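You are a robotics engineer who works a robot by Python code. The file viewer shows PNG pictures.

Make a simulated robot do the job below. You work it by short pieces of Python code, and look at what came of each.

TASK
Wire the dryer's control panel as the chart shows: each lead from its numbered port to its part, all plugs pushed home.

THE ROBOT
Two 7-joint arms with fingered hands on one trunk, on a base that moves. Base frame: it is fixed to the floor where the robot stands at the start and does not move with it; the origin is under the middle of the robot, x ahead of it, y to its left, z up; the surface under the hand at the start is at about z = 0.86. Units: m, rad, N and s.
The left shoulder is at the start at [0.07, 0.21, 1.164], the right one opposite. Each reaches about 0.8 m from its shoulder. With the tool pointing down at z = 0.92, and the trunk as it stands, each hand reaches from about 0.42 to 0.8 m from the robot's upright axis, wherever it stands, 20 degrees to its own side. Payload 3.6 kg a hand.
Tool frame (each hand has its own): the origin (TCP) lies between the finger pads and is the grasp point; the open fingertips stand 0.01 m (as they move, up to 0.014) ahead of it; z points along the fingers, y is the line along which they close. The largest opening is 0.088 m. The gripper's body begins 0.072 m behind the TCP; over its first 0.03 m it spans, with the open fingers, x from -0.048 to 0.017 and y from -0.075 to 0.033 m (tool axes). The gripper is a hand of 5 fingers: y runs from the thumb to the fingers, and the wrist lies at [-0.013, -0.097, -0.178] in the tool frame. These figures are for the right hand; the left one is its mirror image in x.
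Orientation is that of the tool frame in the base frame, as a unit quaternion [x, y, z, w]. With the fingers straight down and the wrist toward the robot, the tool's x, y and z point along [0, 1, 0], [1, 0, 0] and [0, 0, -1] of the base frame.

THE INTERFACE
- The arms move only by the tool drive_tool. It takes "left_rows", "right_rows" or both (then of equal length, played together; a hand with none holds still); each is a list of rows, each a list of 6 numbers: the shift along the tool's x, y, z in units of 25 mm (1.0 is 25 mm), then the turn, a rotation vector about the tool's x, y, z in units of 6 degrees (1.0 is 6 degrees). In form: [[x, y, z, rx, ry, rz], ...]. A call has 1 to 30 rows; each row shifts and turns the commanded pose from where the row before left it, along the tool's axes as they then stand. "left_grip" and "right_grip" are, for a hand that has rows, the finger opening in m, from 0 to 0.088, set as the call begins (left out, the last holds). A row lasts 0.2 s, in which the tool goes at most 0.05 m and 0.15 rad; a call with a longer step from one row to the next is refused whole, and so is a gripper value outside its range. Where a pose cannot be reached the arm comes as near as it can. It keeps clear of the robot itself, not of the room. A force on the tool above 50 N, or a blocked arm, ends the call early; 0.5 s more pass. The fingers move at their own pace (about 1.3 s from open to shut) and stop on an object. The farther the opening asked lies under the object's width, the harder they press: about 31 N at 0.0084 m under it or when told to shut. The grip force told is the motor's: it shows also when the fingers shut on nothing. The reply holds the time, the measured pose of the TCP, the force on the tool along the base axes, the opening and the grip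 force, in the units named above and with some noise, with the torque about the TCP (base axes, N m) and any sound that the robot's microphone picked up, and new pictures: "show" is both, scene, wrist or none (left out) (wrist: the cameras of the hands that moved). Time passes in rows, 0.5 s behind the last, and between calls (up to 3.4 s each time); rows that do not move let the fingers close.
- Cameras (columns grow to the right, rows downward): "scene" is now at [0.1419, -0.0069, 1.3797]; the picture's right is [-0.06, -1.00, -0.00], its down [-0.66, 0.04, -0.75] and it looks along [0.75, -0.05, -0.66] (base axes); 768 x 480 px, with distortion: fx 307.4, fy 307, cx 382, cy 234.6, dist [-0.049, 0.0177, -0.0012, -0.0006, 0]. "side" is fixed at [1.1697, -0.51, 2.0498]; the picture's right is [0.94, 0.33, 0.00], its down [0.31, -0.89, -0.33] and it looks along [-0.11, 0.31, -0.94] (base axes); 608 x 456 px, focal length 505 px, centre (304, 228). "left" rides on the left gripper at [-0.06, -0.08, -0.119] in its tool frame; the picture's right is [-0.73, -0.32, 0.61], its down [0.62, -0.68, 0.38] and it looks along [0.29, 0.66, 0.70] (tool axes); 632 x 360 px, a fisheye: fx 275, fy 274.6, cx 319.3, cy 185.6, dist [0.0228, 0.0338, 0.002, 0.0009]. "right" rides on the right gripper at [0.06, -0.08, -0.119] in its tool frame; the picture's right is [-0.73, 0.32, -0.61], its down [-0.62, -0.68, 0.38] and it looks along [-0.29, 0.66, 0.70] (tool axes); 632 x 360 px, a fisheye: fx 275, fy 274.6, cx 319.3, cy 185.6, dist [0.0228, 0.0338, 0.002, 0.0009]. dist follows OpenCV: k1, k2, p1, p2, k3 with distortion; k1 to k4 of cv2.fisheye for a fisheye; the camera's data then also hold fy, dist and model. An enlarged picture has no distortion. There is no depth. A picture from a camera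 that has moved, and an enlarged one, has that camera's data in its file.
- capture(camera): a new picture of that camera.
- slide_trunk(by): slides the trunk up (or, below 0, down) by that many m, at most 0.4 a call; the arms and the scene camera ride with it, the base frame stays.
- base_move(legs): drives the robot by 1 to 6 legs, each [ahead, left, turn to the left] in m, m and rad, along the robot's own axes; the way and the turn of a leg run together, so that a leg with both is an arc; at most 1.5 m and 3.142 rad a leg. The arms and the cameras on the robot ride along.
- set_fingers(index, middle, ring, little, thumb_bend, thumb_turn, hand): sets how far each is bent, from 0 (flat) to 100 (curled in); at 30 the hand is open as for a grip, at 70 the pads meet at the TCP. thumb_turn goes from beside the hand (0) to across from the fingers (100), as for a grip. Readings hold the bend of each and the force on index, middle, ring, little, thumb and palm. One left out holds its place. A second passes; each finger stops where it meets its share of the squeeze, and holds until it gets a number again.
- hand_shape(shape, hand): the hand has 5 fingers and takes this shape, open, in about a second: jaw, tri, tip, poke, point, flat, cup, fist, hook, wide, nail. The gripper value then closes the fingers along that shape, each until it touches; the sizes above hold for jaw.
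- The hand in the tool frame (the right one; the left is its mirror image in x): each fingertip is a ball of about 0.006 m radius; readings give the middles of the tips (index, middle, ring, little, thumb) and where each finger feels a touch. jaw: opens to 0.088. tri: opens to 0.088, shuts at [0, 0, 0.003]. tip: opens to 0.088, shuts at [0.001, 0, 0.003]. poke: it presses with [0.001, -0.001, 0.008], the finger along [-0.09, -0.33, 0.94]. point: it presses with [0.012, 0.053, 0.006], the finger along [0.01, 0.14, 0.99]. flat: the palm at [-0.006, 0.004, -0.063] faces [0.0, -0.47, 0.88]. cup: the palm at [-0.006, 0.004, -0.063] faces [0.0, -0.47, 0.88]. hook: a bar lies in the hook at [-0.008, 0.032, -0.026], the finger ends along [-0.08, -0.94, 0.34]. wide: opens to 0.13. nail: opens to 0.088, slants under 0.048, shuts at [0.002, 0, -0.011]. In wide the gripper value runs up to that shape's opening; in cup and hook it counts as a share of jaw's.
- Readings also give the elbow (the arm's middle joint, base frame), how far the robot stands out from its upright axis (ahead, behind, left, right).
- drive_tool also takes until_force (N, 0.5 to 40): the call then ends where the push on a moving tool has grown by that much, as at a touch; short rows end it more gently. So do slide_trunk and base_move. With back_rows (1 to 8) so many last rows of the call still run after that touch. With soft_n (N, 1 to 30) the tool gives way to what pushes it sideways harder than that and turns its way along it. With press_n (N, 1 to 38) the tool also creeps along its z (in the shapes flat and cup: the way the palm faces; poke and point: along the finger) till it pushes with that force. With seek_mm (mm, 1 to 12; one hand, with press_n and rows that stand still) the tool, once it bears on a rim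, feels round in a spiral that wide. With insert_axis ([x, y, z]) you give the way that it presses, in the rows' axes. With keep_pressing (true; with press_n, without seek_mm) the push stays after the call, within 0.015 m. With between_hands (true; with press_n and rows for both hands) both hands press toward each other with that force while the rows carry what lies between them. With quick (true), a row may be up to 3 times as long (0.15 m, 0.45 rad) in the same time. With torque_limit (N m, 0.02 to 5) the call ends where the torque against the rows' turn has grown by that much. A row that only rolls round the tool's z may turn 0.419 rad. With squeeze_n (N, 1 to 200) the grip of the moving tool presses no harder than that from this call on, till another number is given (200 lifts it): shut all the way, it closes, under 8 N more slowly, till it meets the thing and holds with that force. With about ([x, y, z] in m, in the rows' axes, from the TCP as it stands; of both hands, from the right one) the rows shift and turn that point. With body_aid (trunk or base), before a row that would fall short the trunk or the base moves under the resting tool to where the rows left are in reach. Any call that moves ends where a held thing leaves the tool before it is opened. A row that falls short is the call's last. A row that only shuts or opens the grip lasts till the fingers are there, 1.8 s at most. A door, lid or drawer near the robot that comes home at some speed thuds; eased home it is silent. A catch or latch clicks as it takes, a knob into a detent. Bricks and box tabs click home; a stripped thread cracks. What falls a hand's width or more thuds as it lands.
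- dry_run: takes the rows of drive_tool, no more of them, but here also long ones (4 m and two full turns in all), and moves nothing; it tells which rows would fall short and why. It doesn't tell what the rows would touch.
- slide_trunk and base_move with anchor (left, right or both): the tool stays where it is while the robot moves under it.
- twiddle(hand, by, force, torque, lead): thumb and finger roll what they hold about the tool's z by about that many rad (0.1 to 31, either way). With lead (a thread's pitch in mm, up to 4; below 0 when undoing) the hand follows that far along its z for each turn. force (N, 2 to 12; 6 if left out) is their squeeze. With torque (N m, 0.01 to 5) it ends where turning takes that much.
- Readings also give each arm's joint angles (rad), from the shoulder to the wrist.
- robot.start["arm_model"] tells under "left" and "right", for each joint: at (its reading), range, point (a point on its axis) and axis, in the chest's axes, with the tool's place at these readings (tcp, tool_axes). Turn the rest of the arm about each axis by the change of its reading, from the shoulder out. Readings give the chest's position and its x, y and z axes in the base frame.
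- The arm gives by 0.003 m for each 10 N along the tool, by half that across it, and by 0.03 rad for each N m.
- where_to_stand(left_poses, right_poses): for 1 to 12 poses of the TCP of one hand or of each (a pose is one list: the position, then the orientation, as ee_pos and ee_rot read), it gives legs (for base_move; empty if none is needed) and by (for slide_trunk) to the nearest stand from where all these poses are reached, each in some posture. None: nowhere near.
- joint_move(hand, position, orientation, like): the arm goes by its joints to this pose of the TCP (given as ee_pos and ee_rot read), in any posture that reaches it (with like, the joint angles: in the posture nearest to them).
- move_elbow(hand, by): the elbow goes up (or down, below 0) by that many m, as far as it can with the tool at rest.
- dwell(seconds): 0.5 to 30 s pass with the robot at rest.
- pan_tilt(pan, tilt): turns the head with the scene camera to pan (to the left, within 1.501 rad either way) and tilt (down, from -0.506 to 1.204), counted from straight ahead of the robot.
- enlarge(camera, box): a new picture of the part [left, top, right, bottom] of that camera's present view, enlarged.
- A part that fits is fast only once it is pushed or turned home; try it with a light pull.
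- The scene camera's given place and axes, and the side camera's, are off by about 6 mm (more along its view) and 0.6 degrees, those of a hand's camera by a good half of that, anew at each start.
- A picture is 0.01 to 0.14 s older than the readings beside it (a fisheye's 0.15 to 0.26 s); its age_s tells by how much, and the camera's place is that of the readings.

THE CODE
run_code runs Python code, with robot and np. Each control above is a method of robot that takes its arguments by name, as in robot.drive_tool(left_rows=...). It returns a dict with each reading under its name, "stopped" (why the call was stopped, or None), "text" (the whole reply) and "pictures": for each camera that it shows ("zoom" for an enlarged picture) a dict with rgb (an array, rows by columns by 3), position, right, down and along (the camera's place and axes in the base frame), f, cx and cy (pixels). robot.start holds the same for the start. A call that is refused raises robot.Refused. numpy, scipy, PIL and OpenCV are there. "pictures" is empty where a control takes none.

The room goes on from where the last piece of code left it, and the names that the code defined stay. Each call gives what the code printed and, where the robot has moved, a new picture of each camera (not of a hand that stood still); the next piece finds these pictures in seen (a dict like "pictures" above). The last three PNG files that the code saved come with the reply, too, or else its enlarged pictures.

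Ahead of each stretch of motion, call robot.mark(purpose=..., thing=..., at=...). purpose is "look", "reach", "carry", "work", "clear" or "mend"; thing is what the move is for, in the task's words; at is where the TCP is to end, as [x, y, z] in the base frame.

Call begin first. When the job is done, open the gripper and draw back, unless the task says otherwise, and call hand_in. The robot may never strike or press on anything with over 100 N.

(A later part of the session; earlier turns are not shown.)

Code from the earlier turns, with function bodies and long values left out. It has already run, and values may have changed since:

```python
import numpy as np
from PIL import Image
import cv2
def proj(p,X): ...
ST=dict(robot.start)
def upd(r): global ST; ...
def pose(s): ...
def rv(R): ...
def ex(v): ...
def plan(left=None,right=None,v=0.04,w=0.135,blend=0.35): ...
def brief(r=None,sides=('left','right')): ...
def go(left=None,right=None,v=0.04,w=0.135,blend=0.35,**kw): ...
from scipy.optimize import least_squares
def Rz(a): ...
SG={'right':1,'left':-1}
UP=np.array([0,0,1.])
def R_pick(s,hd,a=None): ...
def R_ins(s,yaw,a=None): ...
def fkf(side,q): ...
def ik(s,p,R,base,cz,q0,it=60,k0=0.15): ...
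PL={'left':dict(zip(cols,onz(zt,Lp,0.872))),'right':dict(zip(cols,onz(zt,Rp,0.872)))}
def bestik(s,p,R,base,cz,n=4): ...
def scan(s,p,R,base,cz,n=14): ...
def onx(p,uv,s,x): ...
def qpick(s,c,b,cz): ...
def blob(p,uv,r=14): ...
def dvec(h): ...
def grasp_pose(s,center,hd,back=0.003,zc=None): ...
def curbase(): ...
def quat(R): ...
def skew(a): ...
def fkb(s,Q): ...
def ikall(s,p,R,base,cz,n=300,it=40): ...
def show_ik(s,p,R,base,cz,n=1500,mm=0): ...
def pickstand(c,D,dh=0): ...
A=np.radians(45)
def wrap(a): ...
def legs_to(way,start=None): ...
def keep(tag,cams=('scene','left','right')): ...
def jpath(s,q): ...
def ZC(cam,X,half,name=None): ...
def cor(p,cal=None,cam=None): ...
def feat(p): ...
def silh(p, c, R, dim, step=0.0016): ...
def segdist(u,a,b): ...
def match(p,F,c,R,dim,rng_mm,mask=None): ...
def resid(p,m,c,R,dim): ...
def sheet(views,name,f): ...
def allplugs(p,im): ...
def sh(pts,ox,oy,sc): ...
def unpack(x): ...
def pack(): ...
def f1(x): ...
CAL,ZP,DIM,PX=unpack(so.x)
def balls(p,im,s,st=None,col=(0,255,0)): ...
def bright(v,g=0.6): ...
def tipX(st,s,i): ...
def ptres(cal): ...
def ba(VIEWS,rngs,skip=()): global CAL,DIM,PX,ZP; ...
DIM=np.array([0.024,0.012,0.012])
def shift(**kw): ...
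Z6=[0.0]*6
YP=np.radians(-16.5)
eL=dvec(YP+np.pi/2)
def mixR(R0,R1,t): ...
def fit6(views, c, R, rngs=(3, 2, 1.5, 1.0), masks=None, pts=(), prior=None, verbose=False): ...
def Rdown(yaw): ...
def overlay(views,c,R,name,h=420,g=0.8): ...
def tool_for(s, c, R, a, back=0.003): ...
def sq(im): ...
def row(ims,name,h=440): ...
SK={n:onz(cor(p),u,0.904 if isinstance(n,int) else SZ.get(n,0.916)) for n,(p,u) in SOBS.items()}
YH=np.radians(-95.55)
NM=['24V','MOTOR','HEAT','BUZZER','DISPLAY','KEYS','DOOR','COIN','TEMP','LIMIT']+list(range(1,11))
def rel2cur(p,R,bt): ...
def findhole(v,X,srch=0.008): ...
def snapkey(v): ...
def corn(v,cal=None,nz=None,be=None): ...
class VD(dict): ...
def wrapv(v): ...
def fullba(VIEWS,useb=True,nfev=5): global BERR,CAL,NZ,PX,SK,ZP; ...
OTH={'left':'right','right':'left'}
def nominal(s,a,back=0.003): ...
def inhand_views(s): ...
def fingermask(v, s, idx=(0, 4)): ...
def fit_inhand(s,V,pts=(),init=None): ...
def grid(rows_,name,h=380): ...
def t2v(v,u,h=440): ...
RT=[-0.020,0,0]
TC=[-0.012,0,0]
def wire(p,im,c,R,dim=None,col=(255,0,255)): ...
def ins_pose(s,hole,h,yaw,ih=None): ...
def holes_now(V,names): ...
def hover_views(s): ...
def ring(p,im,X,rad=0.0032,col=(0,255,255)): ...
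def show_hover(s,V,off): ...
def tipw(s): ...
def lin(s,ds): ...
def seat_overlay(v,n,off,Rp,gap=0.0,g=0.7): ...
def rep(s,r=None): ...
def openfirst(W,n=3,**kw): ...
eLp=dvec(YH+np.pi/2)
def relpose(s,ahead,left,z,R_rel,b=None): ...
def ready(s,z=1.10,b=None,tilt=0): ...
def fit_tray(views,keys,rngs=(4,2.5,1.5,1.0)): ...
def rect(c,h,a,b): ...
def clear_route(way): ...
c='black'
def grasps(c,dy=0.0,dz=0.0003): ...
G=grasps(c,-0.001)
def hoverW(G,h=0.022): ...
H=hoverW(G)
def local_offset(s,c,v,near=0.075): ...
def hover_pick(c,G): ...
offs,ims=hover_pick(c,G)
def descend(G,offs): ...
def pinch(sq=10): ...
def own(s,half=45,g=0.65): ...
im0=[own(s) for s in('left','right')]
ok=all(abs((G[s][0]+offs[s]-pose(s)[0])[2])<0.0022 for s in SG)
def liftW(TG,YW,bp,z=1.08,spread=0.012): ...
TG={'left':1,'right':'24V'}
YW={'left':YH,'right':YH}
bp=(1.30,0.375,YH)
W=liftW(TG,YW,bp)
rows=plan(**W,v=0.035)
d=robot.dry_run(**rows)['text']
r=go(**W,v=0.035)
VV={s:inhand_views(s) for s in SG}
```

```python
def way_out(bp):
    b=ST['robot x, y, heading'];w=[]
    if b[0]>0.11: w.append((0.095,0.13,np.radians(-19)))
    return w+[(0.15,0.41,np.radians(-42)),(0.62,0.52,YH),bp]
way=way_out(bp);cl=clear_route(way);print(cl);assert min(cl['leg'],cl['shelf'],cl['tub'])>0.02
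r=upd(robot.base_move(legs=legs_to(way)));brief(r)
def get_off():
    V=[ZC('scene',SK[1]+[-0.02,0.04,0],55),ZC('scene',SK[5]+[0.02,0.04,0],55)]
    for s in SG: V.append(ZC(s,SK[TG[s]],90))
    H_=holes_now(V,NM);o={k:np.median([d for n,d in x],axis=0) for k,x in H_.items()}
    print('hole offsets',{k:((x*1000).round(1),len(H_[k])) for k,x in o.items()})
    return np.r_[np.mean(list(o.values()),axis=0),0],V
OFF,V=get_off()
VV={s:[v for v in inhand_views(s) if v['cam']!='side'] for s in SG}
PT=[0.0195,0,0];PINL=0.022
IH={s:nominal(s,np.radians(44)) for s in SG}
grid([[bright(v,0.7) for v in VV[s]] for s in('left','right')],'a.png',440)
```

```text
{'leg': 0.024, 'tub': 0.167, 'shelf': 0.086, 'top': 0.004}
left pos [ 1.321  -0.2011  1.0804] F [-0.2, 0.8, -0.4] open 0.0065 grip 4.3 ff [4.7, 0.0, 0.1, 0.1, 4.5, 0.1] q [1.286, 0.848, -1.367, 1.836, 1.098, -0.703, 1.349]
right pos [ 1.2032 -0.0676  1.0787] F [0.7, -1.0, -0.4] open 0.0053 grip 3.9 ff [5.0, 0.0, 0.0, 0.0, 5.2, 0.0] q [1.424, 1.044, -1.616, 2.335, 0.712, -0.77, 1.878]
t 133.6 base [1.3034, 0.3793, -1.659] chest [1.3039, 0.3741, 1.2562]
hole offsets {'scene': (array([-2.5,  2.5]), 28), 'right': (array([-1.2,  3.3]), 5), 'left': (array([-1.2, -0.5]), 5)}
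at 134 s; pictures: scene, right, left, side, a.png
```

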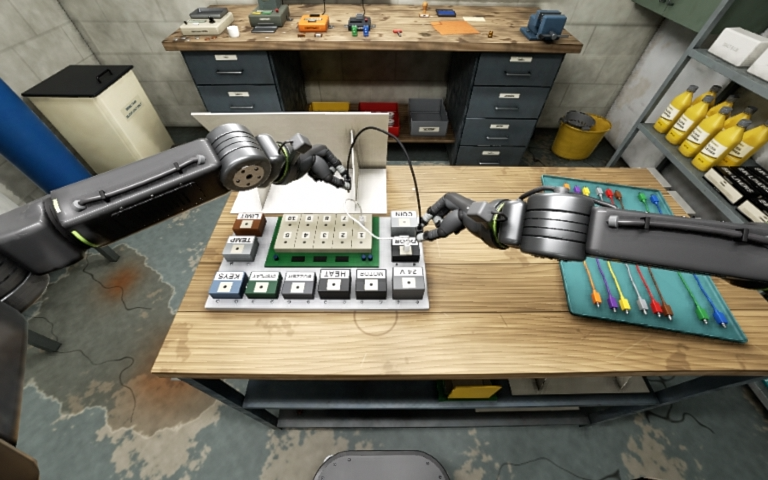

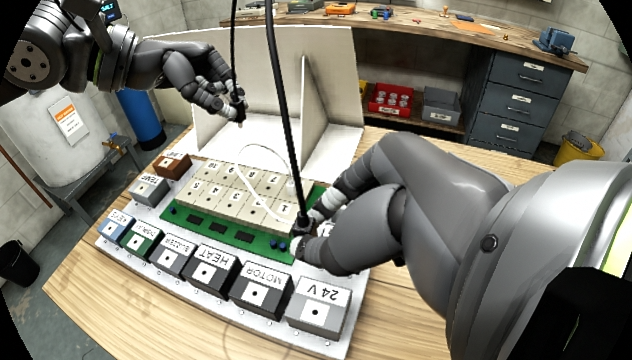

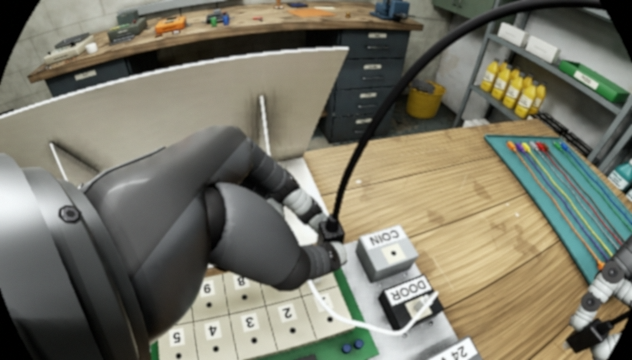

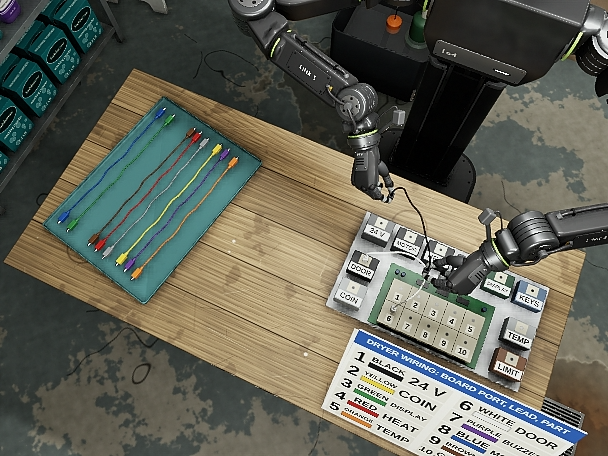

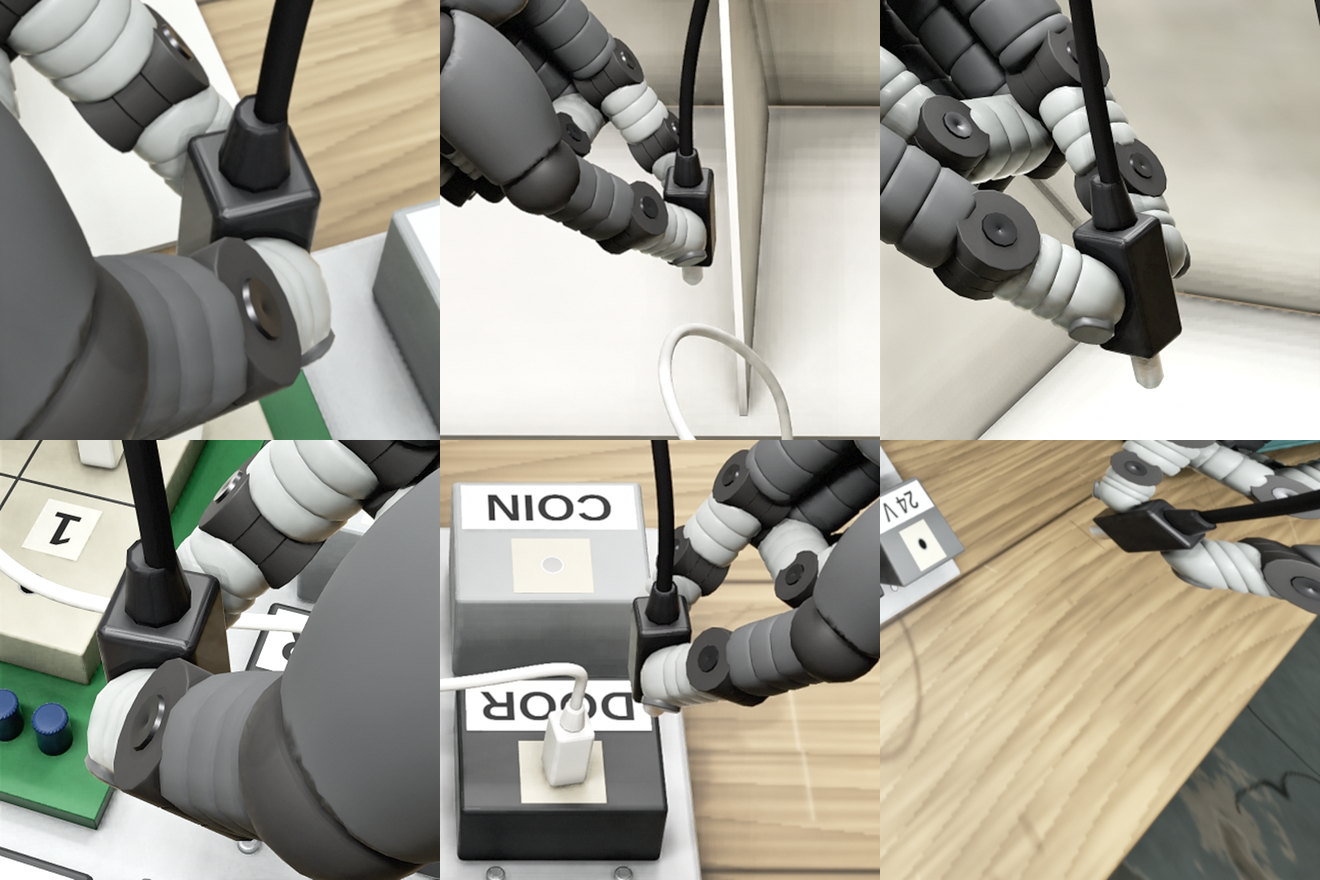

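```python
def clicks(V,spec,h=440):
    P={'r':RT,'t':TC,'p':PT};return [(V[i],P[k],t2v(V[i],u,h)) for i,k,u in spec]
RT=[-0.0205,0,0]
a=fit_inhand('left',VV['left'],clicks(VV['left'],[(0,'r',(266,115)),(0,'t',(254,178)),(1,'r',(247,152)),(1,'p',(253,275)),(2,'r',(226,177)),(2,'p',(269,375))]))
b_=fit_inhand('right',VV['right'],clicks(VV['right'],[(0,'r',(152,116)),(0,'t',(159,166)),(1,'r',(223,150)),(1,'p',(216,267)),(2,'r',(329,77)),(2,'p',(217,90))]))
def check_seat(n,cams=('scene','side','left','right'),yaws=(-30,0,30)):
    X=SK[n]+[0,0,0.012];V=[]
    for cm in cams:
        f=robot.capture(camera=cm)['pictures'][cm];u=proj(f,X)
        if 20<u[0]<f['rgb'].shape[1]-20 and 20<u[1]<f['rgb'].shape[0]-20 and (X-f['position'])@f['along']>0.03:
            v=ZC(cm,X+(0 if cm=='side' else OFF),{'scene':16,'side':16}.get(cm,25))
            if cm!='side': v=dict(v);v['position']=v['position']-OFF
            V.append(v)
    c_,R_,e=min([fit6(V,X,Rdown(YH+np.radians(y)),prior=(0.003,0.4),rngs=(2,1.5,1)) for y in yaws],key=lambda o:o[2])
    print(n,'front centre - socket mm',((c_+R_[:,0]*0.012-SK[n])*1000).round(1),'axis',R_[:,0].round(3),'e %.3f'%e)
    return [wire(cor(v),bright(v,1.0),c_,R_) for v in V],V
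d,Vd=check_seat('DOOR',('scene','side','left'))
grid([a+b_[:1],b_[1:]+[Vd[0]]+d[:1],d[1:]+[Vd[-1]]],'a.png',400)
```

```text
left c [ 1.1 -1.1  6.4] a 43.6 ytilt -4.9 world pin [ 0.032  0.085 -0.996] e 0.633
right c [-3.6  1.2  6.8] a 46.4 ytilt -0.3 world pin [-0.07   0.01  -0.998] e 0.601
DOOR front centre - socket mm [ 0.1 -0.9  2.5] axis [ 0.057  0.022 -0.998] e 0.035
at 134 s; pictures: a.png
```

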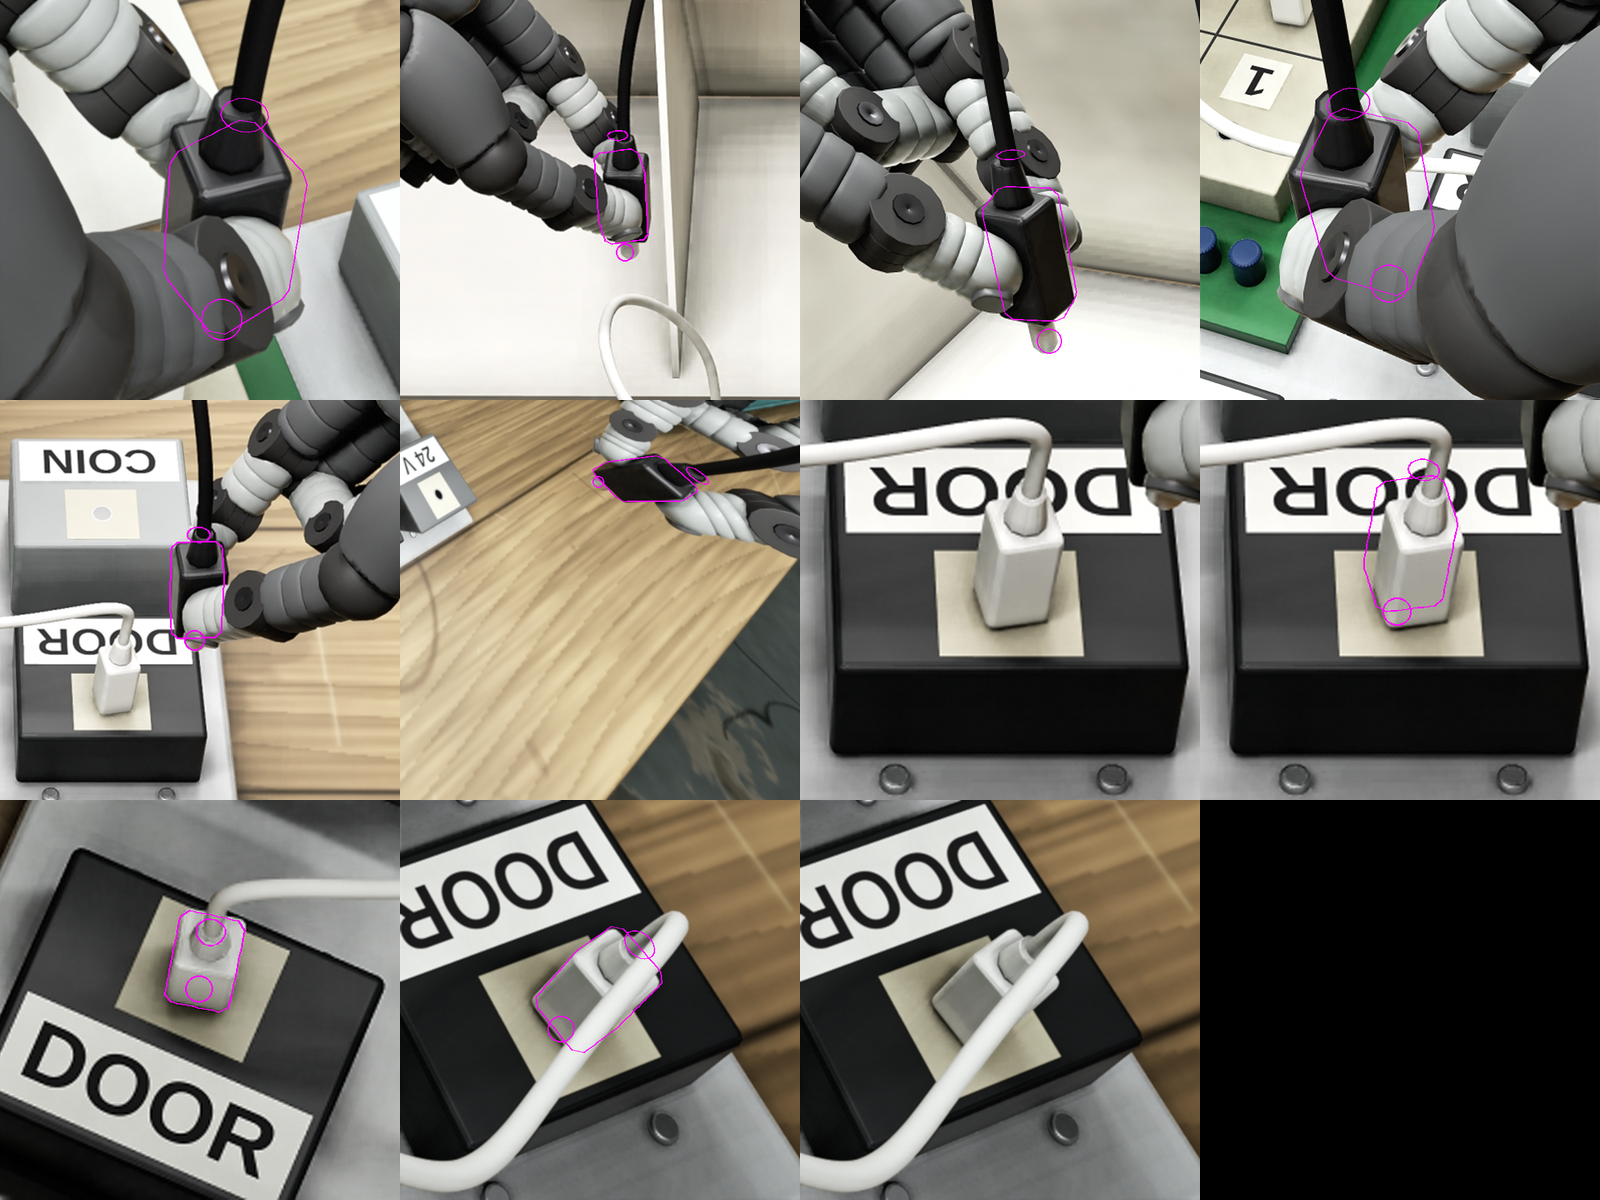

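```python
def fit6o(views,c,R,sig,rngs=(2.2,1.6,1.2,1.0),masks=None,pts=(),prior=(0.004,0.25),wedge=0.5):
    c=np.array(c,float);c0=c.copy();R0=R.copy();PV=[cor(v) for v in views];o=np.zeros((len(views),2))
    def shv(p,oo):
        q=dict(p);q['position']=p['position']+oo[0]*p['right']+oo[1]*p['down'];return q
    ix={id(v):i for i,v in enumerate(views)}
    for rg_ in ((0,) if len(pts) else ())+tuple(rngs):
        MM=[] if rg_==0 else [(i,match(shv(PV[i],o[i]),feat(v),c,R,DIM,rg_,None if masks is None else masks[i])) for i,v in enumerate(views)]
        MM=[(i,m_) for i,m_ in MM if m_ is not None and len(m_['u'])]
        def f(x):
            cc=c+x[:3];Rr_=cv2.Rodrigues(x[3:6])[0]@R;oo=x[6:].reshape(-1,2);r=[(oo/np.array(sig)[:,None]).ravel()]
            for i,m_ in MM:
                e=resid(shv(PV[i],oo[i]),m_,cc,Rr_,DIM);r.append(np.sign(e)*np.sqrt(np.log1p((e/0.5)**2))*wedge)
            for v,xp,u in pts:
                i=ix[id(v)];p=shv(PV[i],oo[i]);X=cc+Rr_@np.array(xp);r.append((proj(p,X)-u)*((X-p['position'])@p['along'])/p['f']/0.0004)
            r.append((cc-c0)/prior[0]);r.append(rv(Rr_@R0.T)/prior[1])
            return np.concatenate(r)
        so=least_squares(f,np.r_[np.zeros(6),o.ravel()],x_scale=[.001]*3+[.05]*3+[.001]*o.size,max_nfev=15)
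        c=c+so.x[:3];R=cv2.Rodrigues(so.x[3:6])[0]@R;o=so.x[6:].reshape(-1,2)
    return c,R,so.cost,[shv(p,oo) for p,oo in zip(PV,o)],o
DONE={6,'DOOR'}
def cam_off(cm,n):
    # offset (reading frame - true frame) near socket n as this camera sees the free holes
    v=ZC(cm,SK[n]+OFF,{'scene':55}.get(cm,125));D=[];Wt=[]
    for k in NM:
        if k in DONE: continue
        h=findhole(v,SK[k]+OFF,0.004)
        if h and h[2]>0.88: D.append((h[1]-SK[k])[:2]);Wt.append(1/(0.03+np.linalg.norm(SK[k]-SK[n]))**2)
    if not D: return OFF.copy(),0
    return np.r_[np.average(D,axis=0,weights=Wt),0],len(D)
HOV={}
def hover_take(s):
    n=TG[s];X=pose(s)[0]-[0,0,0.008];V=[];sig=[]
    for cm,half in((s,46),('scene',24),(OTH[s],32)):
        f=robot.capture(camera=cm)['pictures'][cm];u=proj(f,X)
        if not(0<u[0]<f['rgb'].shape[1] and 0<u[1]<f['rgb'].shape[0]+5 and (X-f['position'])@f['along']>0.03): continue
        v=ZC(cm,X,half);o,k=cam_off(cm,n);v['off']=o;v['nh']=k;V.append(v)
    HOV[s]=V
def hover_fit(s,spec=(),h=440,use=None):
    V=HOV[s];p,R=pose(s);n=TG[s]
    masks=[fingermask(v,s) for v in V]
    V2=[]
    for v in V:
        q=dict(v);q['feat']=feat(v);q['position']=v['position']-v['off'];V2.append(q)
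    pts=clicks(V2,spec,h);keep_=[i for i in range(len(V)) if use is None or i in use]
    oo=V[0]['off'] if V[0]['nh'] else OFF
    c_,Rp,e,PV,o=fit6o([V2[i] for i in keep_],p+R@IH[s][0]-oo,R@IH[s][1],[0.0006 if V[i]['nh'] else 0.0012 for i in keep_],masks=[masks[i] for i in keep_],pts=pts)
    IH[s]=(R.T@(c_+oo-p),R.T@Rp);HOFF[s]=oo
    tip=c_+Rp[:,0]*PINL
    print(s,n,'tip-hole',((tip-SK[n])*1000).round(1),'axis',Rp[:,0].round(3),'ih',(IH[s][0]*1000).round(1),'cost %.1f'%e,'offs',[(v['cam'],(v['off'][:2]*1000).round(1).tolist(),v['nh']) for v in V],(o*1000).round(1).tolist())
    ims=[bright(v,0.8) for v in V]
    for i,pv in zip(keep_,PV): ring(cor(V2[i]),wire(pv,ims[i],c_,Rp),SK[n])
    return ims
HOFF={}
def to_hover(sides=('left','right'),h=0.012,via=0.06,sq=20,extra=None):
    W={s:(extra or {}).get(s,[])+[ins_pose(s,SK[TG[s]]+OFF,via,YW[s]),ins_pose(s,SK[TG[s]]+OFF,h,YW[s])] for s in sides}
    d=robot.dry_run(**plan(**W,v=0.025))['text'];assert d.startswith('every'),d
    r=go(**W,v=0.025,squeeze_n=sq,until_force=6);brief(r,sides);return r
for s in SG:
    c0,R0=nominal(s,np.radians(44));IH[s]=((IH[s][0]+c0)/2,mixR(IH[s][1],R0,0.5))
r=to_hover()
for s in SG: hover_take(s)
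grid([hover_fit(s) for s in('left','right')],'a.png',440)
```

```text
left pos [ 1.3043 -0.2058  0.9318] F [-0.5, -0.1, 0.3] open 0.0027 grip 8.8 ff [9.2, 0.0, 0.1, 0.0, 9.3, 0.0] q [1.079, 0.709, -1.517, 1.518, 1.236, -0.295, 0.944]
right pos [ 1.2067 -0.0707  0.9571] F [-0.2, 0.0, -0.6] open 0.0048 grip 8.6 ff [8.6, 0.1, 0.0, 0.1, 8.6, 0.0] q [1.042, 0.974, -1.616, 2.136, 0.262, -0.56, 2.009]
t 140.2 base [1.3034, 0.3793, -1.657] chest [1.3051, 0.3724, 1.2572]
left 1 tip-hole [-1.3 -1.8 12.2] axis [-0.018 -0.081 -0.997] ih [-0.3 -0.8  7.1] cost 2.4 offs [('left', [-2.2, 0.5], 1), ('scene', [-2.5, 2.4], 5), ('right', [-1.5, 1.1], 6)] [[-0.0, -0.0], [-0.1, -0.2], [0.0, 0.3]]
right 24V tip-hole [-1.   1.8 12.9] axis [-0.012  0.063 -0.998] ih [-1.9  0.2  6.2] cost 2.7 offs [('right', [-1.6, 1.1], 4), ('scene', [-2.4, 2.5], 2), ('left', [-2.1, 0.8], 4)] [[0.0, 0.1], [0.0, -0.1], [-0.1, 0.0]]
at 140 s; pictures: scene, right, left, side, a.png
```

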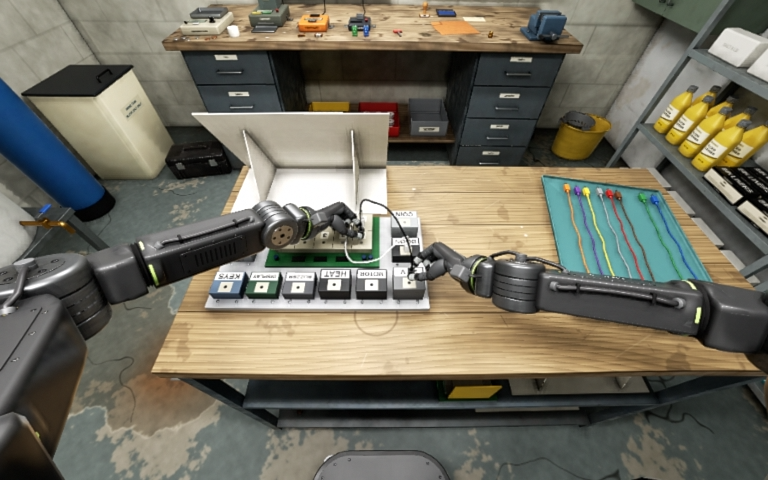

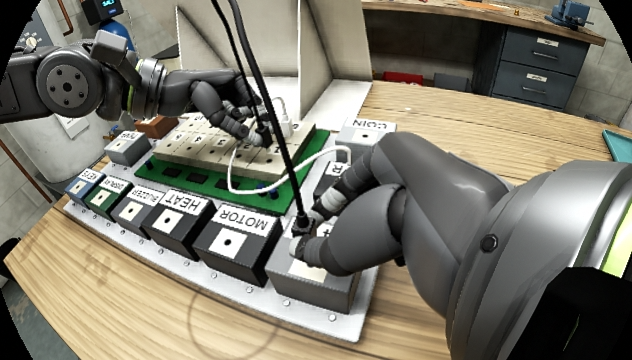

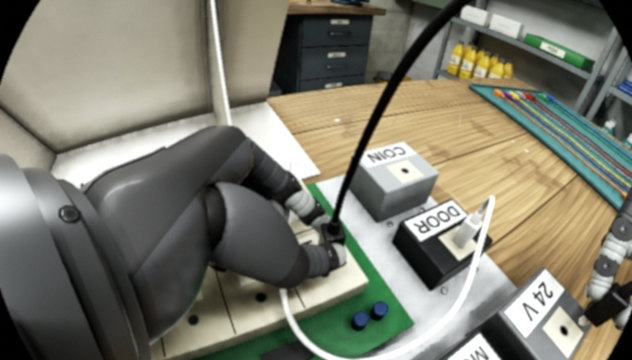

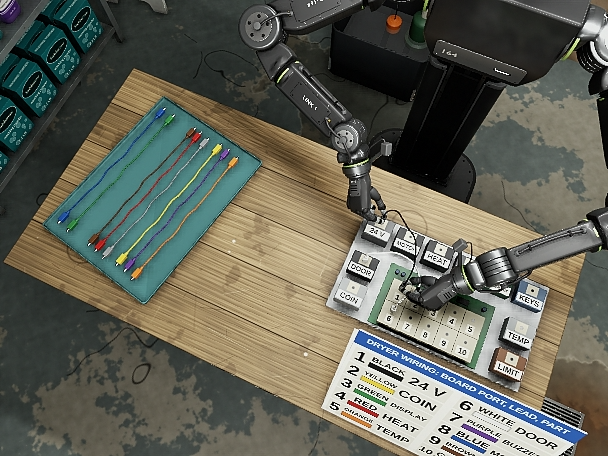

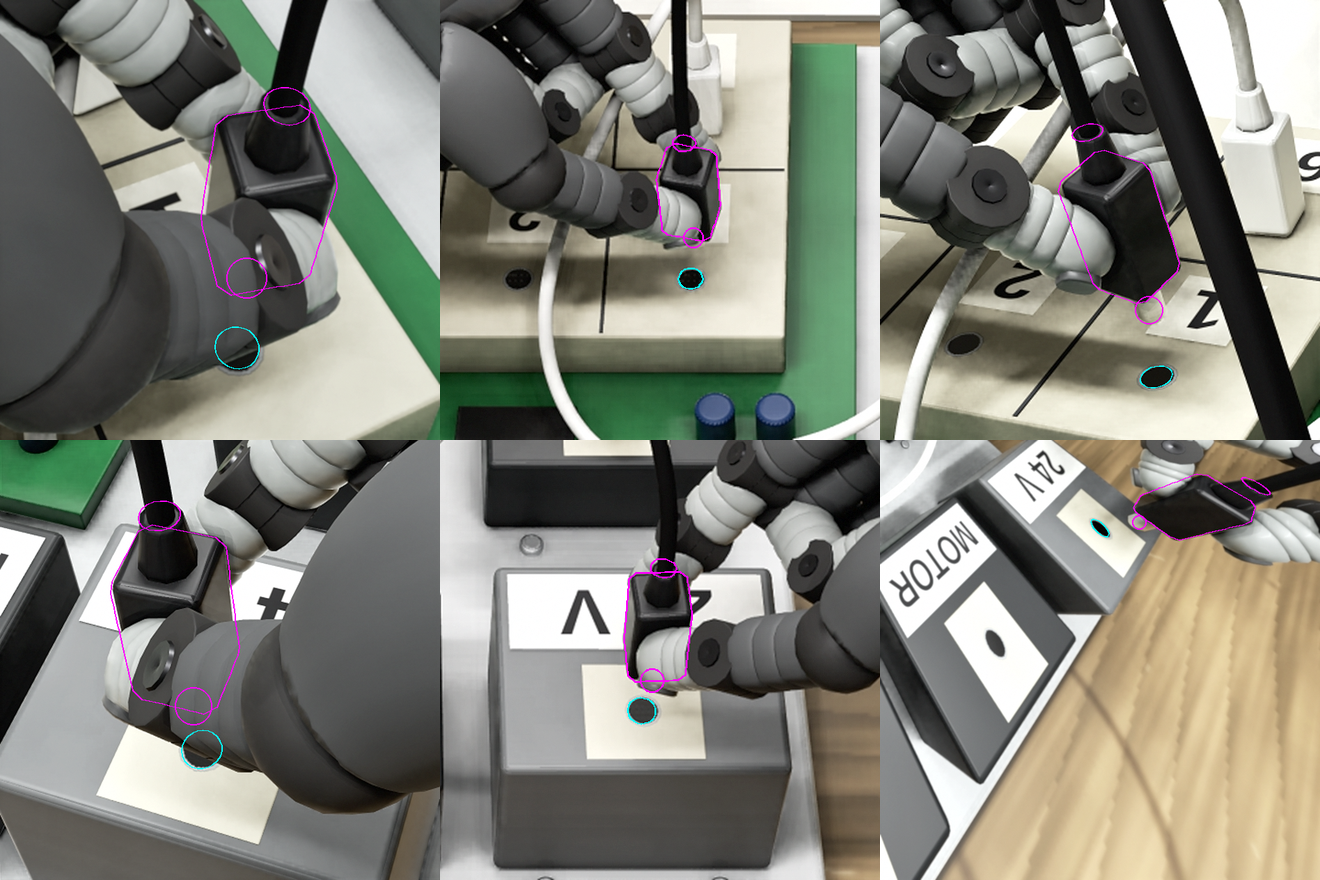

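```python
def rep(s,r=None):
    r=r or {}
    print(' ',s,'tip-hole',((tipw(s)-SK[TG[s]]-HOFF[s])*1000).round(1),'F',r.get(s+'_mean force',ST[s+'_wrist_force']),'grip',ST[s+'_grip_force'],'tips',ST[s+'_fingertips'][0],ST[s+'_fingertips'][4],'stop',(r.get('stopped') or '')[:22],'HEARD',r.get('heard'))
def upright(s,h):
    p,R=pose(s);x=R@IH[s][1][:,0];ax=np.cross(x,-UP);Rt=ex(ax/np.linalg.norm(ax)*np.arcsin(np.linalg.norm(ax)))@R
    return SK[TG[s]]+HOFF[s]+[0,0,h]-Rt@(IH[s][0]+IH[s][1][:,0]*PINL),Rt
def start_in(s):
    rows=plan(**{s:[upright(s,0.004)]},v=0.006,w=0.05)[s+'_rows']
    Rt=upright(s,0)[1];rows+=[[float(x) for x in np.r_[Rt.T@np.array([0,0,-0.0025])/0.025,0,0,0]]]*4
    r=upd(robot.drive_tool(**{s+'_rows':rows},until_force=4));rep(s,r)
    return (tipw(s)-SK[TG[s]]-HOFF[s])[2]<-0.0022
def push_home(s,sq=20):
    r=upd(robot.drive_tool(**{s+'_rows':lin(s,[[0,0,-0.0022]]*7)+[Z6]*2},until_force=19,squeeze_n=sq));rep(s,r)
    return r
def pull_check(s,r):
    F=r.get(s+'_mean force',ST[s+'_wrist_force'])[2]
    r=upd(robot.drive_tool(**{s+'_rows':lin(s,[[0,0,(max(F,0)+3.3)/1700/3]]*3)+[Z6]*3}));rep(s,r)
    return r[s+'_mean force'][2]
def insert(s,col):
    n=TG[s];robot.mark(purpose='work',thing='%s lead into %s'%(col,n if isinstance(n,str) else 'port %d'%n),at=upright(s,-0.01)[0].tolist())
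    if not start_in(s): print('NOT IN HOLE');return False
    r=push_home(s)
    if 'snap' not in str(r.get('heard')): print('NO SNAP');return False
    F=pull_check(s,r);DONE.add(n);print(n,'pull %.1f'%F);return True
def seat_views(s):
    n=TG[s];X=SK[n]+HOFF[s]+[0,0,0.012];Rp=pose(s)[1]@IH[s][1];Rp=Rdown(np.arctan2(Rp[1,1],Rp[0,1]))
    return [seat_overlay(ZC(cm,X,hf),n,HOFF[s],Rp,g=0.8) for cm,hf in((s,42),('scene',18),(OTH[s],26))]
ok=insert('left','black') and insert('right','black')
grid([seat_views(s) for s in('left','right')],'a.png',400)
```

```text
left tip-hole [-0.8 -0.9 -3.6] F [-0.5, 0.0, 2.2] grip 15.2 tips [-0.0008, 0.0072, 0.0041] [-0.0001, -0.0102, 0.0035] stop stopped in row 6 (left HEARD None
  left tip-hole [  0.2  -1.3 -11.4] F [0.39, -0.24, 15.74] grip 20.3 tips [-0.0018, 0.0053, 0.0038] [0.0006, -0.0113, 0.0033] stop  HEARD snap
  left tip-hole [ 0.1 -0.  -8.6] F [-1.07, -0.4, -0.84] grip 9.2 tips [-0.0006, 0.0066, 0.0051] [0.0016, -0.0115, 0.0028] stop  HEARD None
1 pull -0.8
  right tip-hole [-0.3  0.4 -5. ] F [0.5, 1.4, 2.3] grip 19.5 tips [0.0021, 0.0111, 0.004] [0.0013, -0.0084, 0.0019] stop  HEARD None
  right tip-hole [ -0.9   0.6 -13.8] F [-0.66, -0.51, 17.58] grip 20.0 tips [0.0012, 0.0109, 0.0047] [0.0028, -0.0062, 0.0028] stop  HEARD snap
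  right tip-hole [  0.3   0.7 -10. ] F [0.63, -1.47, -4.86] grip 20.1 tips [-0.0001, 0.0107, 0.0042] [0.0003, -0.0065, 0.0013] stop  HEARD None
24V pull -4.9
at 152 s; pictures: scene, right, left, side, a.png
```

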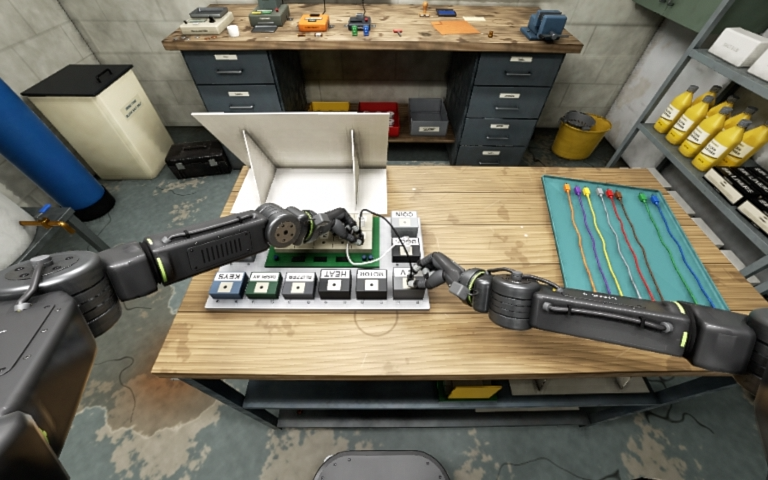

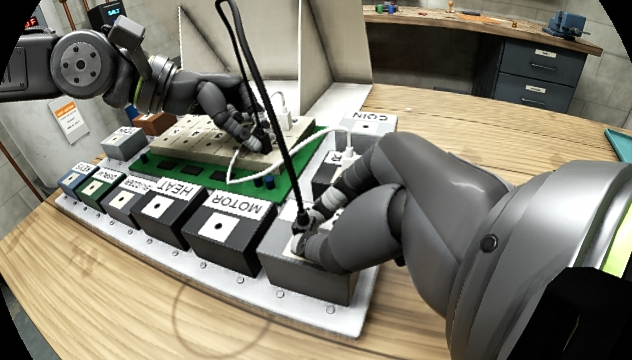

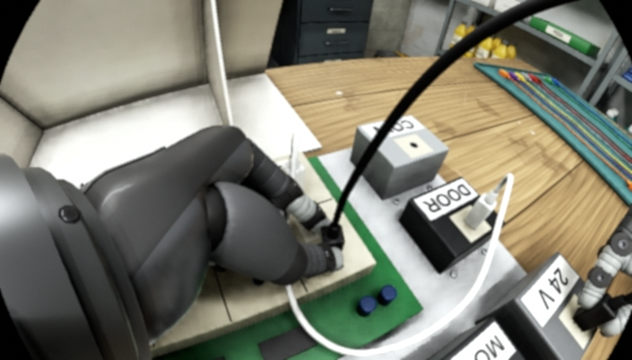

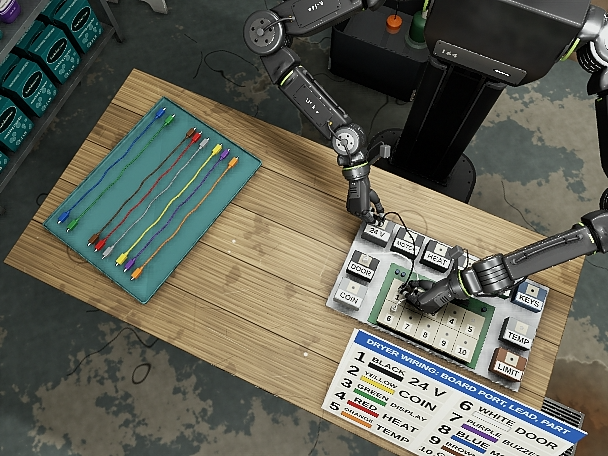

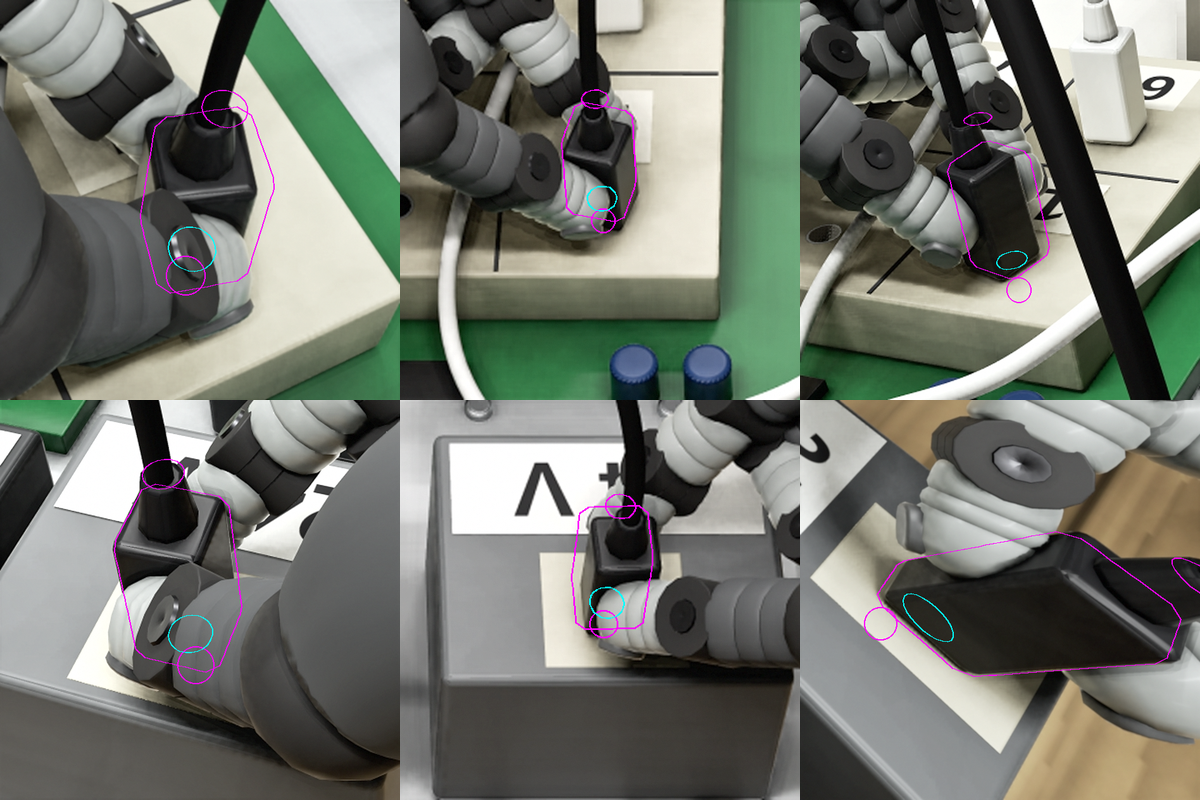

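```python
r=upd(robot.drive_tool(left_rows=lin('left',[[0,0,0.002]])+[Z6]*3));rep('left',r)
def ready(s,z=1.11,b=None,tilt=-25):
    return relpose(s,0.58,-SG[s]*0.17,z,R_pick(s,-SG[s]*np.pi/2,np.radians(90-tilt)),b)
def withdraw(col,sides=('left','right'),back=0.035,z=1.11):
    W={}
    for s in sides:
        p,R=pose(s);hz=-R[:,2]*[1,1,0];hz/=np.linalg.norm(hz)
        rd=ready(s,z)
        W[s]=[(p+hz*back*0.5+[0,0,0.03],R),(p+hz*back*1.2+[0,0,0.11],mixR(R,rd[1],0.3)),rd]
    d=robot.dry_run(**plan(**W,v=0.03))['text'];assert d.startswith('every'),d
    robot.mark(purpose='clear',thing=col+' lead',at=W[sides[0]][-1][0].tolist())
    r=openfirst(W,n=2,v=0.03,**{s+'_grip':0.024 for s in sides});brief(r,sides);return r
r=withdraw('black')
def panel_pics(name='a.png'):
    m=np.array([1.39,-0.17,0.93])
    a=ZC('scene',m,75);b=ZC('side',m,85)
    Image.fromarray(np.hstack([np.array(Image.fromarray(a['rgb']).resize((960,600),Image.LANCZOS)),np.array(Image.fromarray(b['rgb']).resize((800,600),Image.LANCZOS))])).save(name)
panel_pics()
```

```text
left tip-hole [-0.3  0.4 -8.3] F [-0.04, 0.13, -1.65] grip 9.4 tips [-0.0021, 0.0076, 0.0046] [0.0017, -0.011, 0.0039] stop  HEARD None
left pos [ 1.423  -0.212   1.1119] F [0.5, 0.3, 0.4] open 0.0247 grip 0.1 ff [0.0, 0.1, 0.0, 0.0, 0.0, 0.0] q [1.531, 1.004, -1.477, 1.84, 1.285, -0.911, 1.072]
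right pos [ 1.0823 -0.1835  1.1117] F [-1.0, 0.0, -0.1] open 0.0251 grip 0.0 ff [0.1, 0.0, 0.0, 0.1, 0.0, 0.1] q [1.674, 1.002, -1.662, 1.829, 1.339, -0.833, 1.082]
t 158.7 base [1.3034, 0.3793, -1.659] chest [1.3042, 0.3733, 1.2557]
at 159 s; pictures: scene, right, left, side, a.png
```

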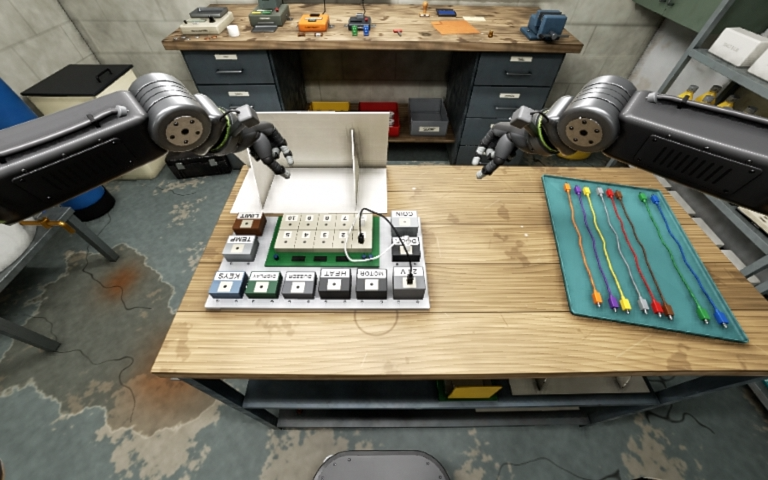

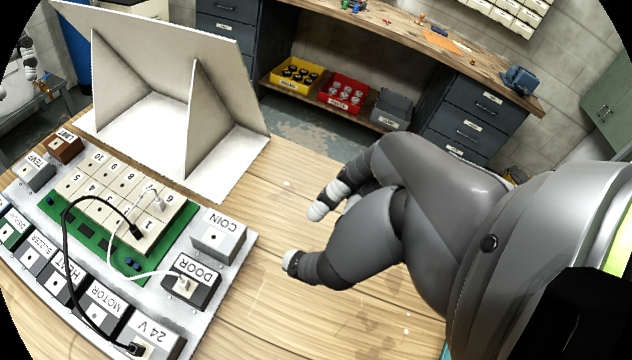

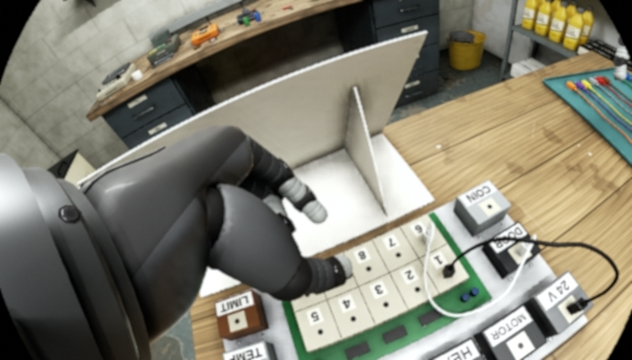

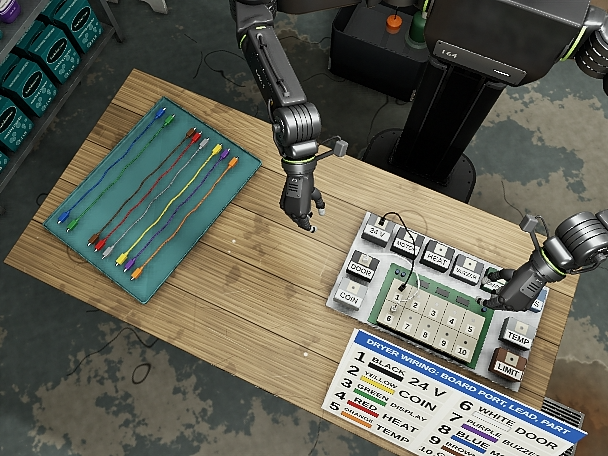

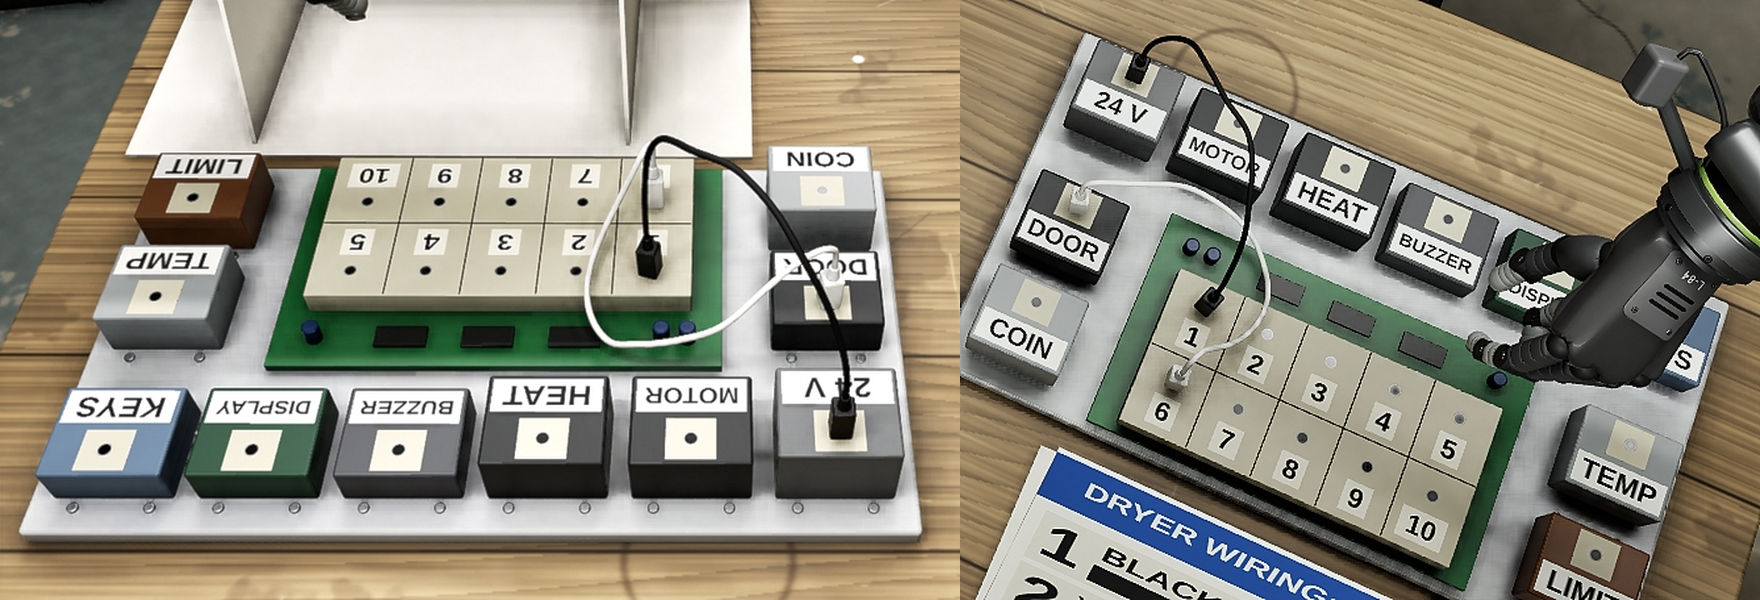

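```python
def way_in(bb):
    w=[(0.62,0.52,YH),(0.13,0.38,np.radians(-40))]
    if bb[0]>0.11: w.append((0.088,0.09,np.radians(-18)))
    return w+[bb]
def remeasure():
    tr=[ZC('side',PL[s][c_],38) for s in SG for c_ in('green','purple')]
    fit_tray(tr,list(PX));print();ims=[]
    for v in tr:
        im=Image.fromarray(v['rgb'].copy());allplugs(cor(v),im);ims.append(im)
    return ims
def go_pick(c,D,cz=None,dy=0.0):
    global G,offs
    bb=pickstand(c,D);way=way_in(bb);cl=clear_route(way);print(np.round(bb,3),cl);assert min(cl['leg'],cl['shelf'],cl['tub'])>0.03
    G=grasps(c,dy,0.0008)
    robot.mark(purpose='reach',thing=c+' lead',at=G['right'][0].tolist())
    r=upd(robot.base_move(legs=legs_to(way)));print(r['stopped'],ST['robot x, y, heading'],r.get('heard'));assert not r['stopped']
    if cz and abs(cz-ST['chest position'][2])>0.015: r=upd(robot.slide_trunk(by=cz-ST['chest position'][2]))
    return to_plugs(c)
def to_plugs(c):
    global offs
    H={s:[(G[s][0]+[0,0,0.075],mixR(G[s][1],pose(s)[1],0.25)),(G[s][0]+[0,0,0.022],G[s][1])] for s in SG}
    d=robot.dry_run(**plan(**{s:H[s]+[G[s]] for s in SG}))['text'];assert d.startswith('every'),d
    r=go(**H,left_grip=0.02,right_grip=0.02);brief(r)
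    offs,ims=hover_pick(c,G);return ims
for s in SG: del PX[s,'black']
im1=remeasure()
c='orange';ims=go_pick(c,0.655,None,0.001);grid([ims+im1[1::2]],'a.png',440)
```

```text
('right', 'blue') moved [-0. -0.] hd -106.5; ('right', 'green') moved [-0.  0.] hd -106.6; ('right', 'brown') moved [-0. -0.] hd -106.7; ('right', 'red') moved [-0. -0.] hd -106.5; ('right', 'grey') moved [-0. -0.] hd -106.4; ('right', 'yellow') moved [-0. -0.] hd -106.7; ('right', 'purple') moved [-0. -0.] hd -106.9; ('right', 'orange') moved [-3.7  1.1] hd -107.3; ('left', 'blue') moved [ 0. -0.] hd 72.9; ('left', 'green') moved [ 0. -0.] hd 72.5; ('left', 'brown') moved [ 0. -0.] hd 72.6; ('left', 'red') moved [ 0. -0.] hd 73.1; ('left', 'grey') moved [-0.  0.] hd 73.1; ('left', 'yellow') moved [0. 0.] hd 72.8; ('left', 'purple') moved [-0. -0.] hd 73.5; ('left', 'orange') moved [-0.  0.] hd 72.8; 
[ 0.122 -0.011 -0.288] {'leg': 0.062, 'tub': 0.169, 'shelf': 0.077, 'top': 0.043}
None [0.1116, -0.0025, -0.303] None
left pos [ 0.8022 -0.0272  0.8941] F [-0.3, 0.1, 0.9] open 0.0224 grip 0.1 ff [0.0, 0.0, 0.1, 0.1, 0.0, 0.0] q [1.319, 0.134, -1.979, 0.885, 0.611, -1.281, 0.955]
right pos [ 0.6977 -0.3663  0.8939] F [1.2, 0.1, 0.4] open 0.0208 grip 0.1 ff [0.1, 0.0, 0.1, 0.0, 0.0, 0.0] q [1.374, 0.079, -2.133, 0.857, 0.74, -1.225, 1.0]
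t 171.9 base [0.1116, -0.0025, -0.303] chest [0.115, -0.0026, 1.2557]
left offset [0.8 1.5 0.2] to go [  1.8   2.3 -21.3]
right offset [0.7 0.4 0.4] to go [  0.8  -0.6 -20.9]
at 172 s; pictures: scene, right, left, side, a.png
```

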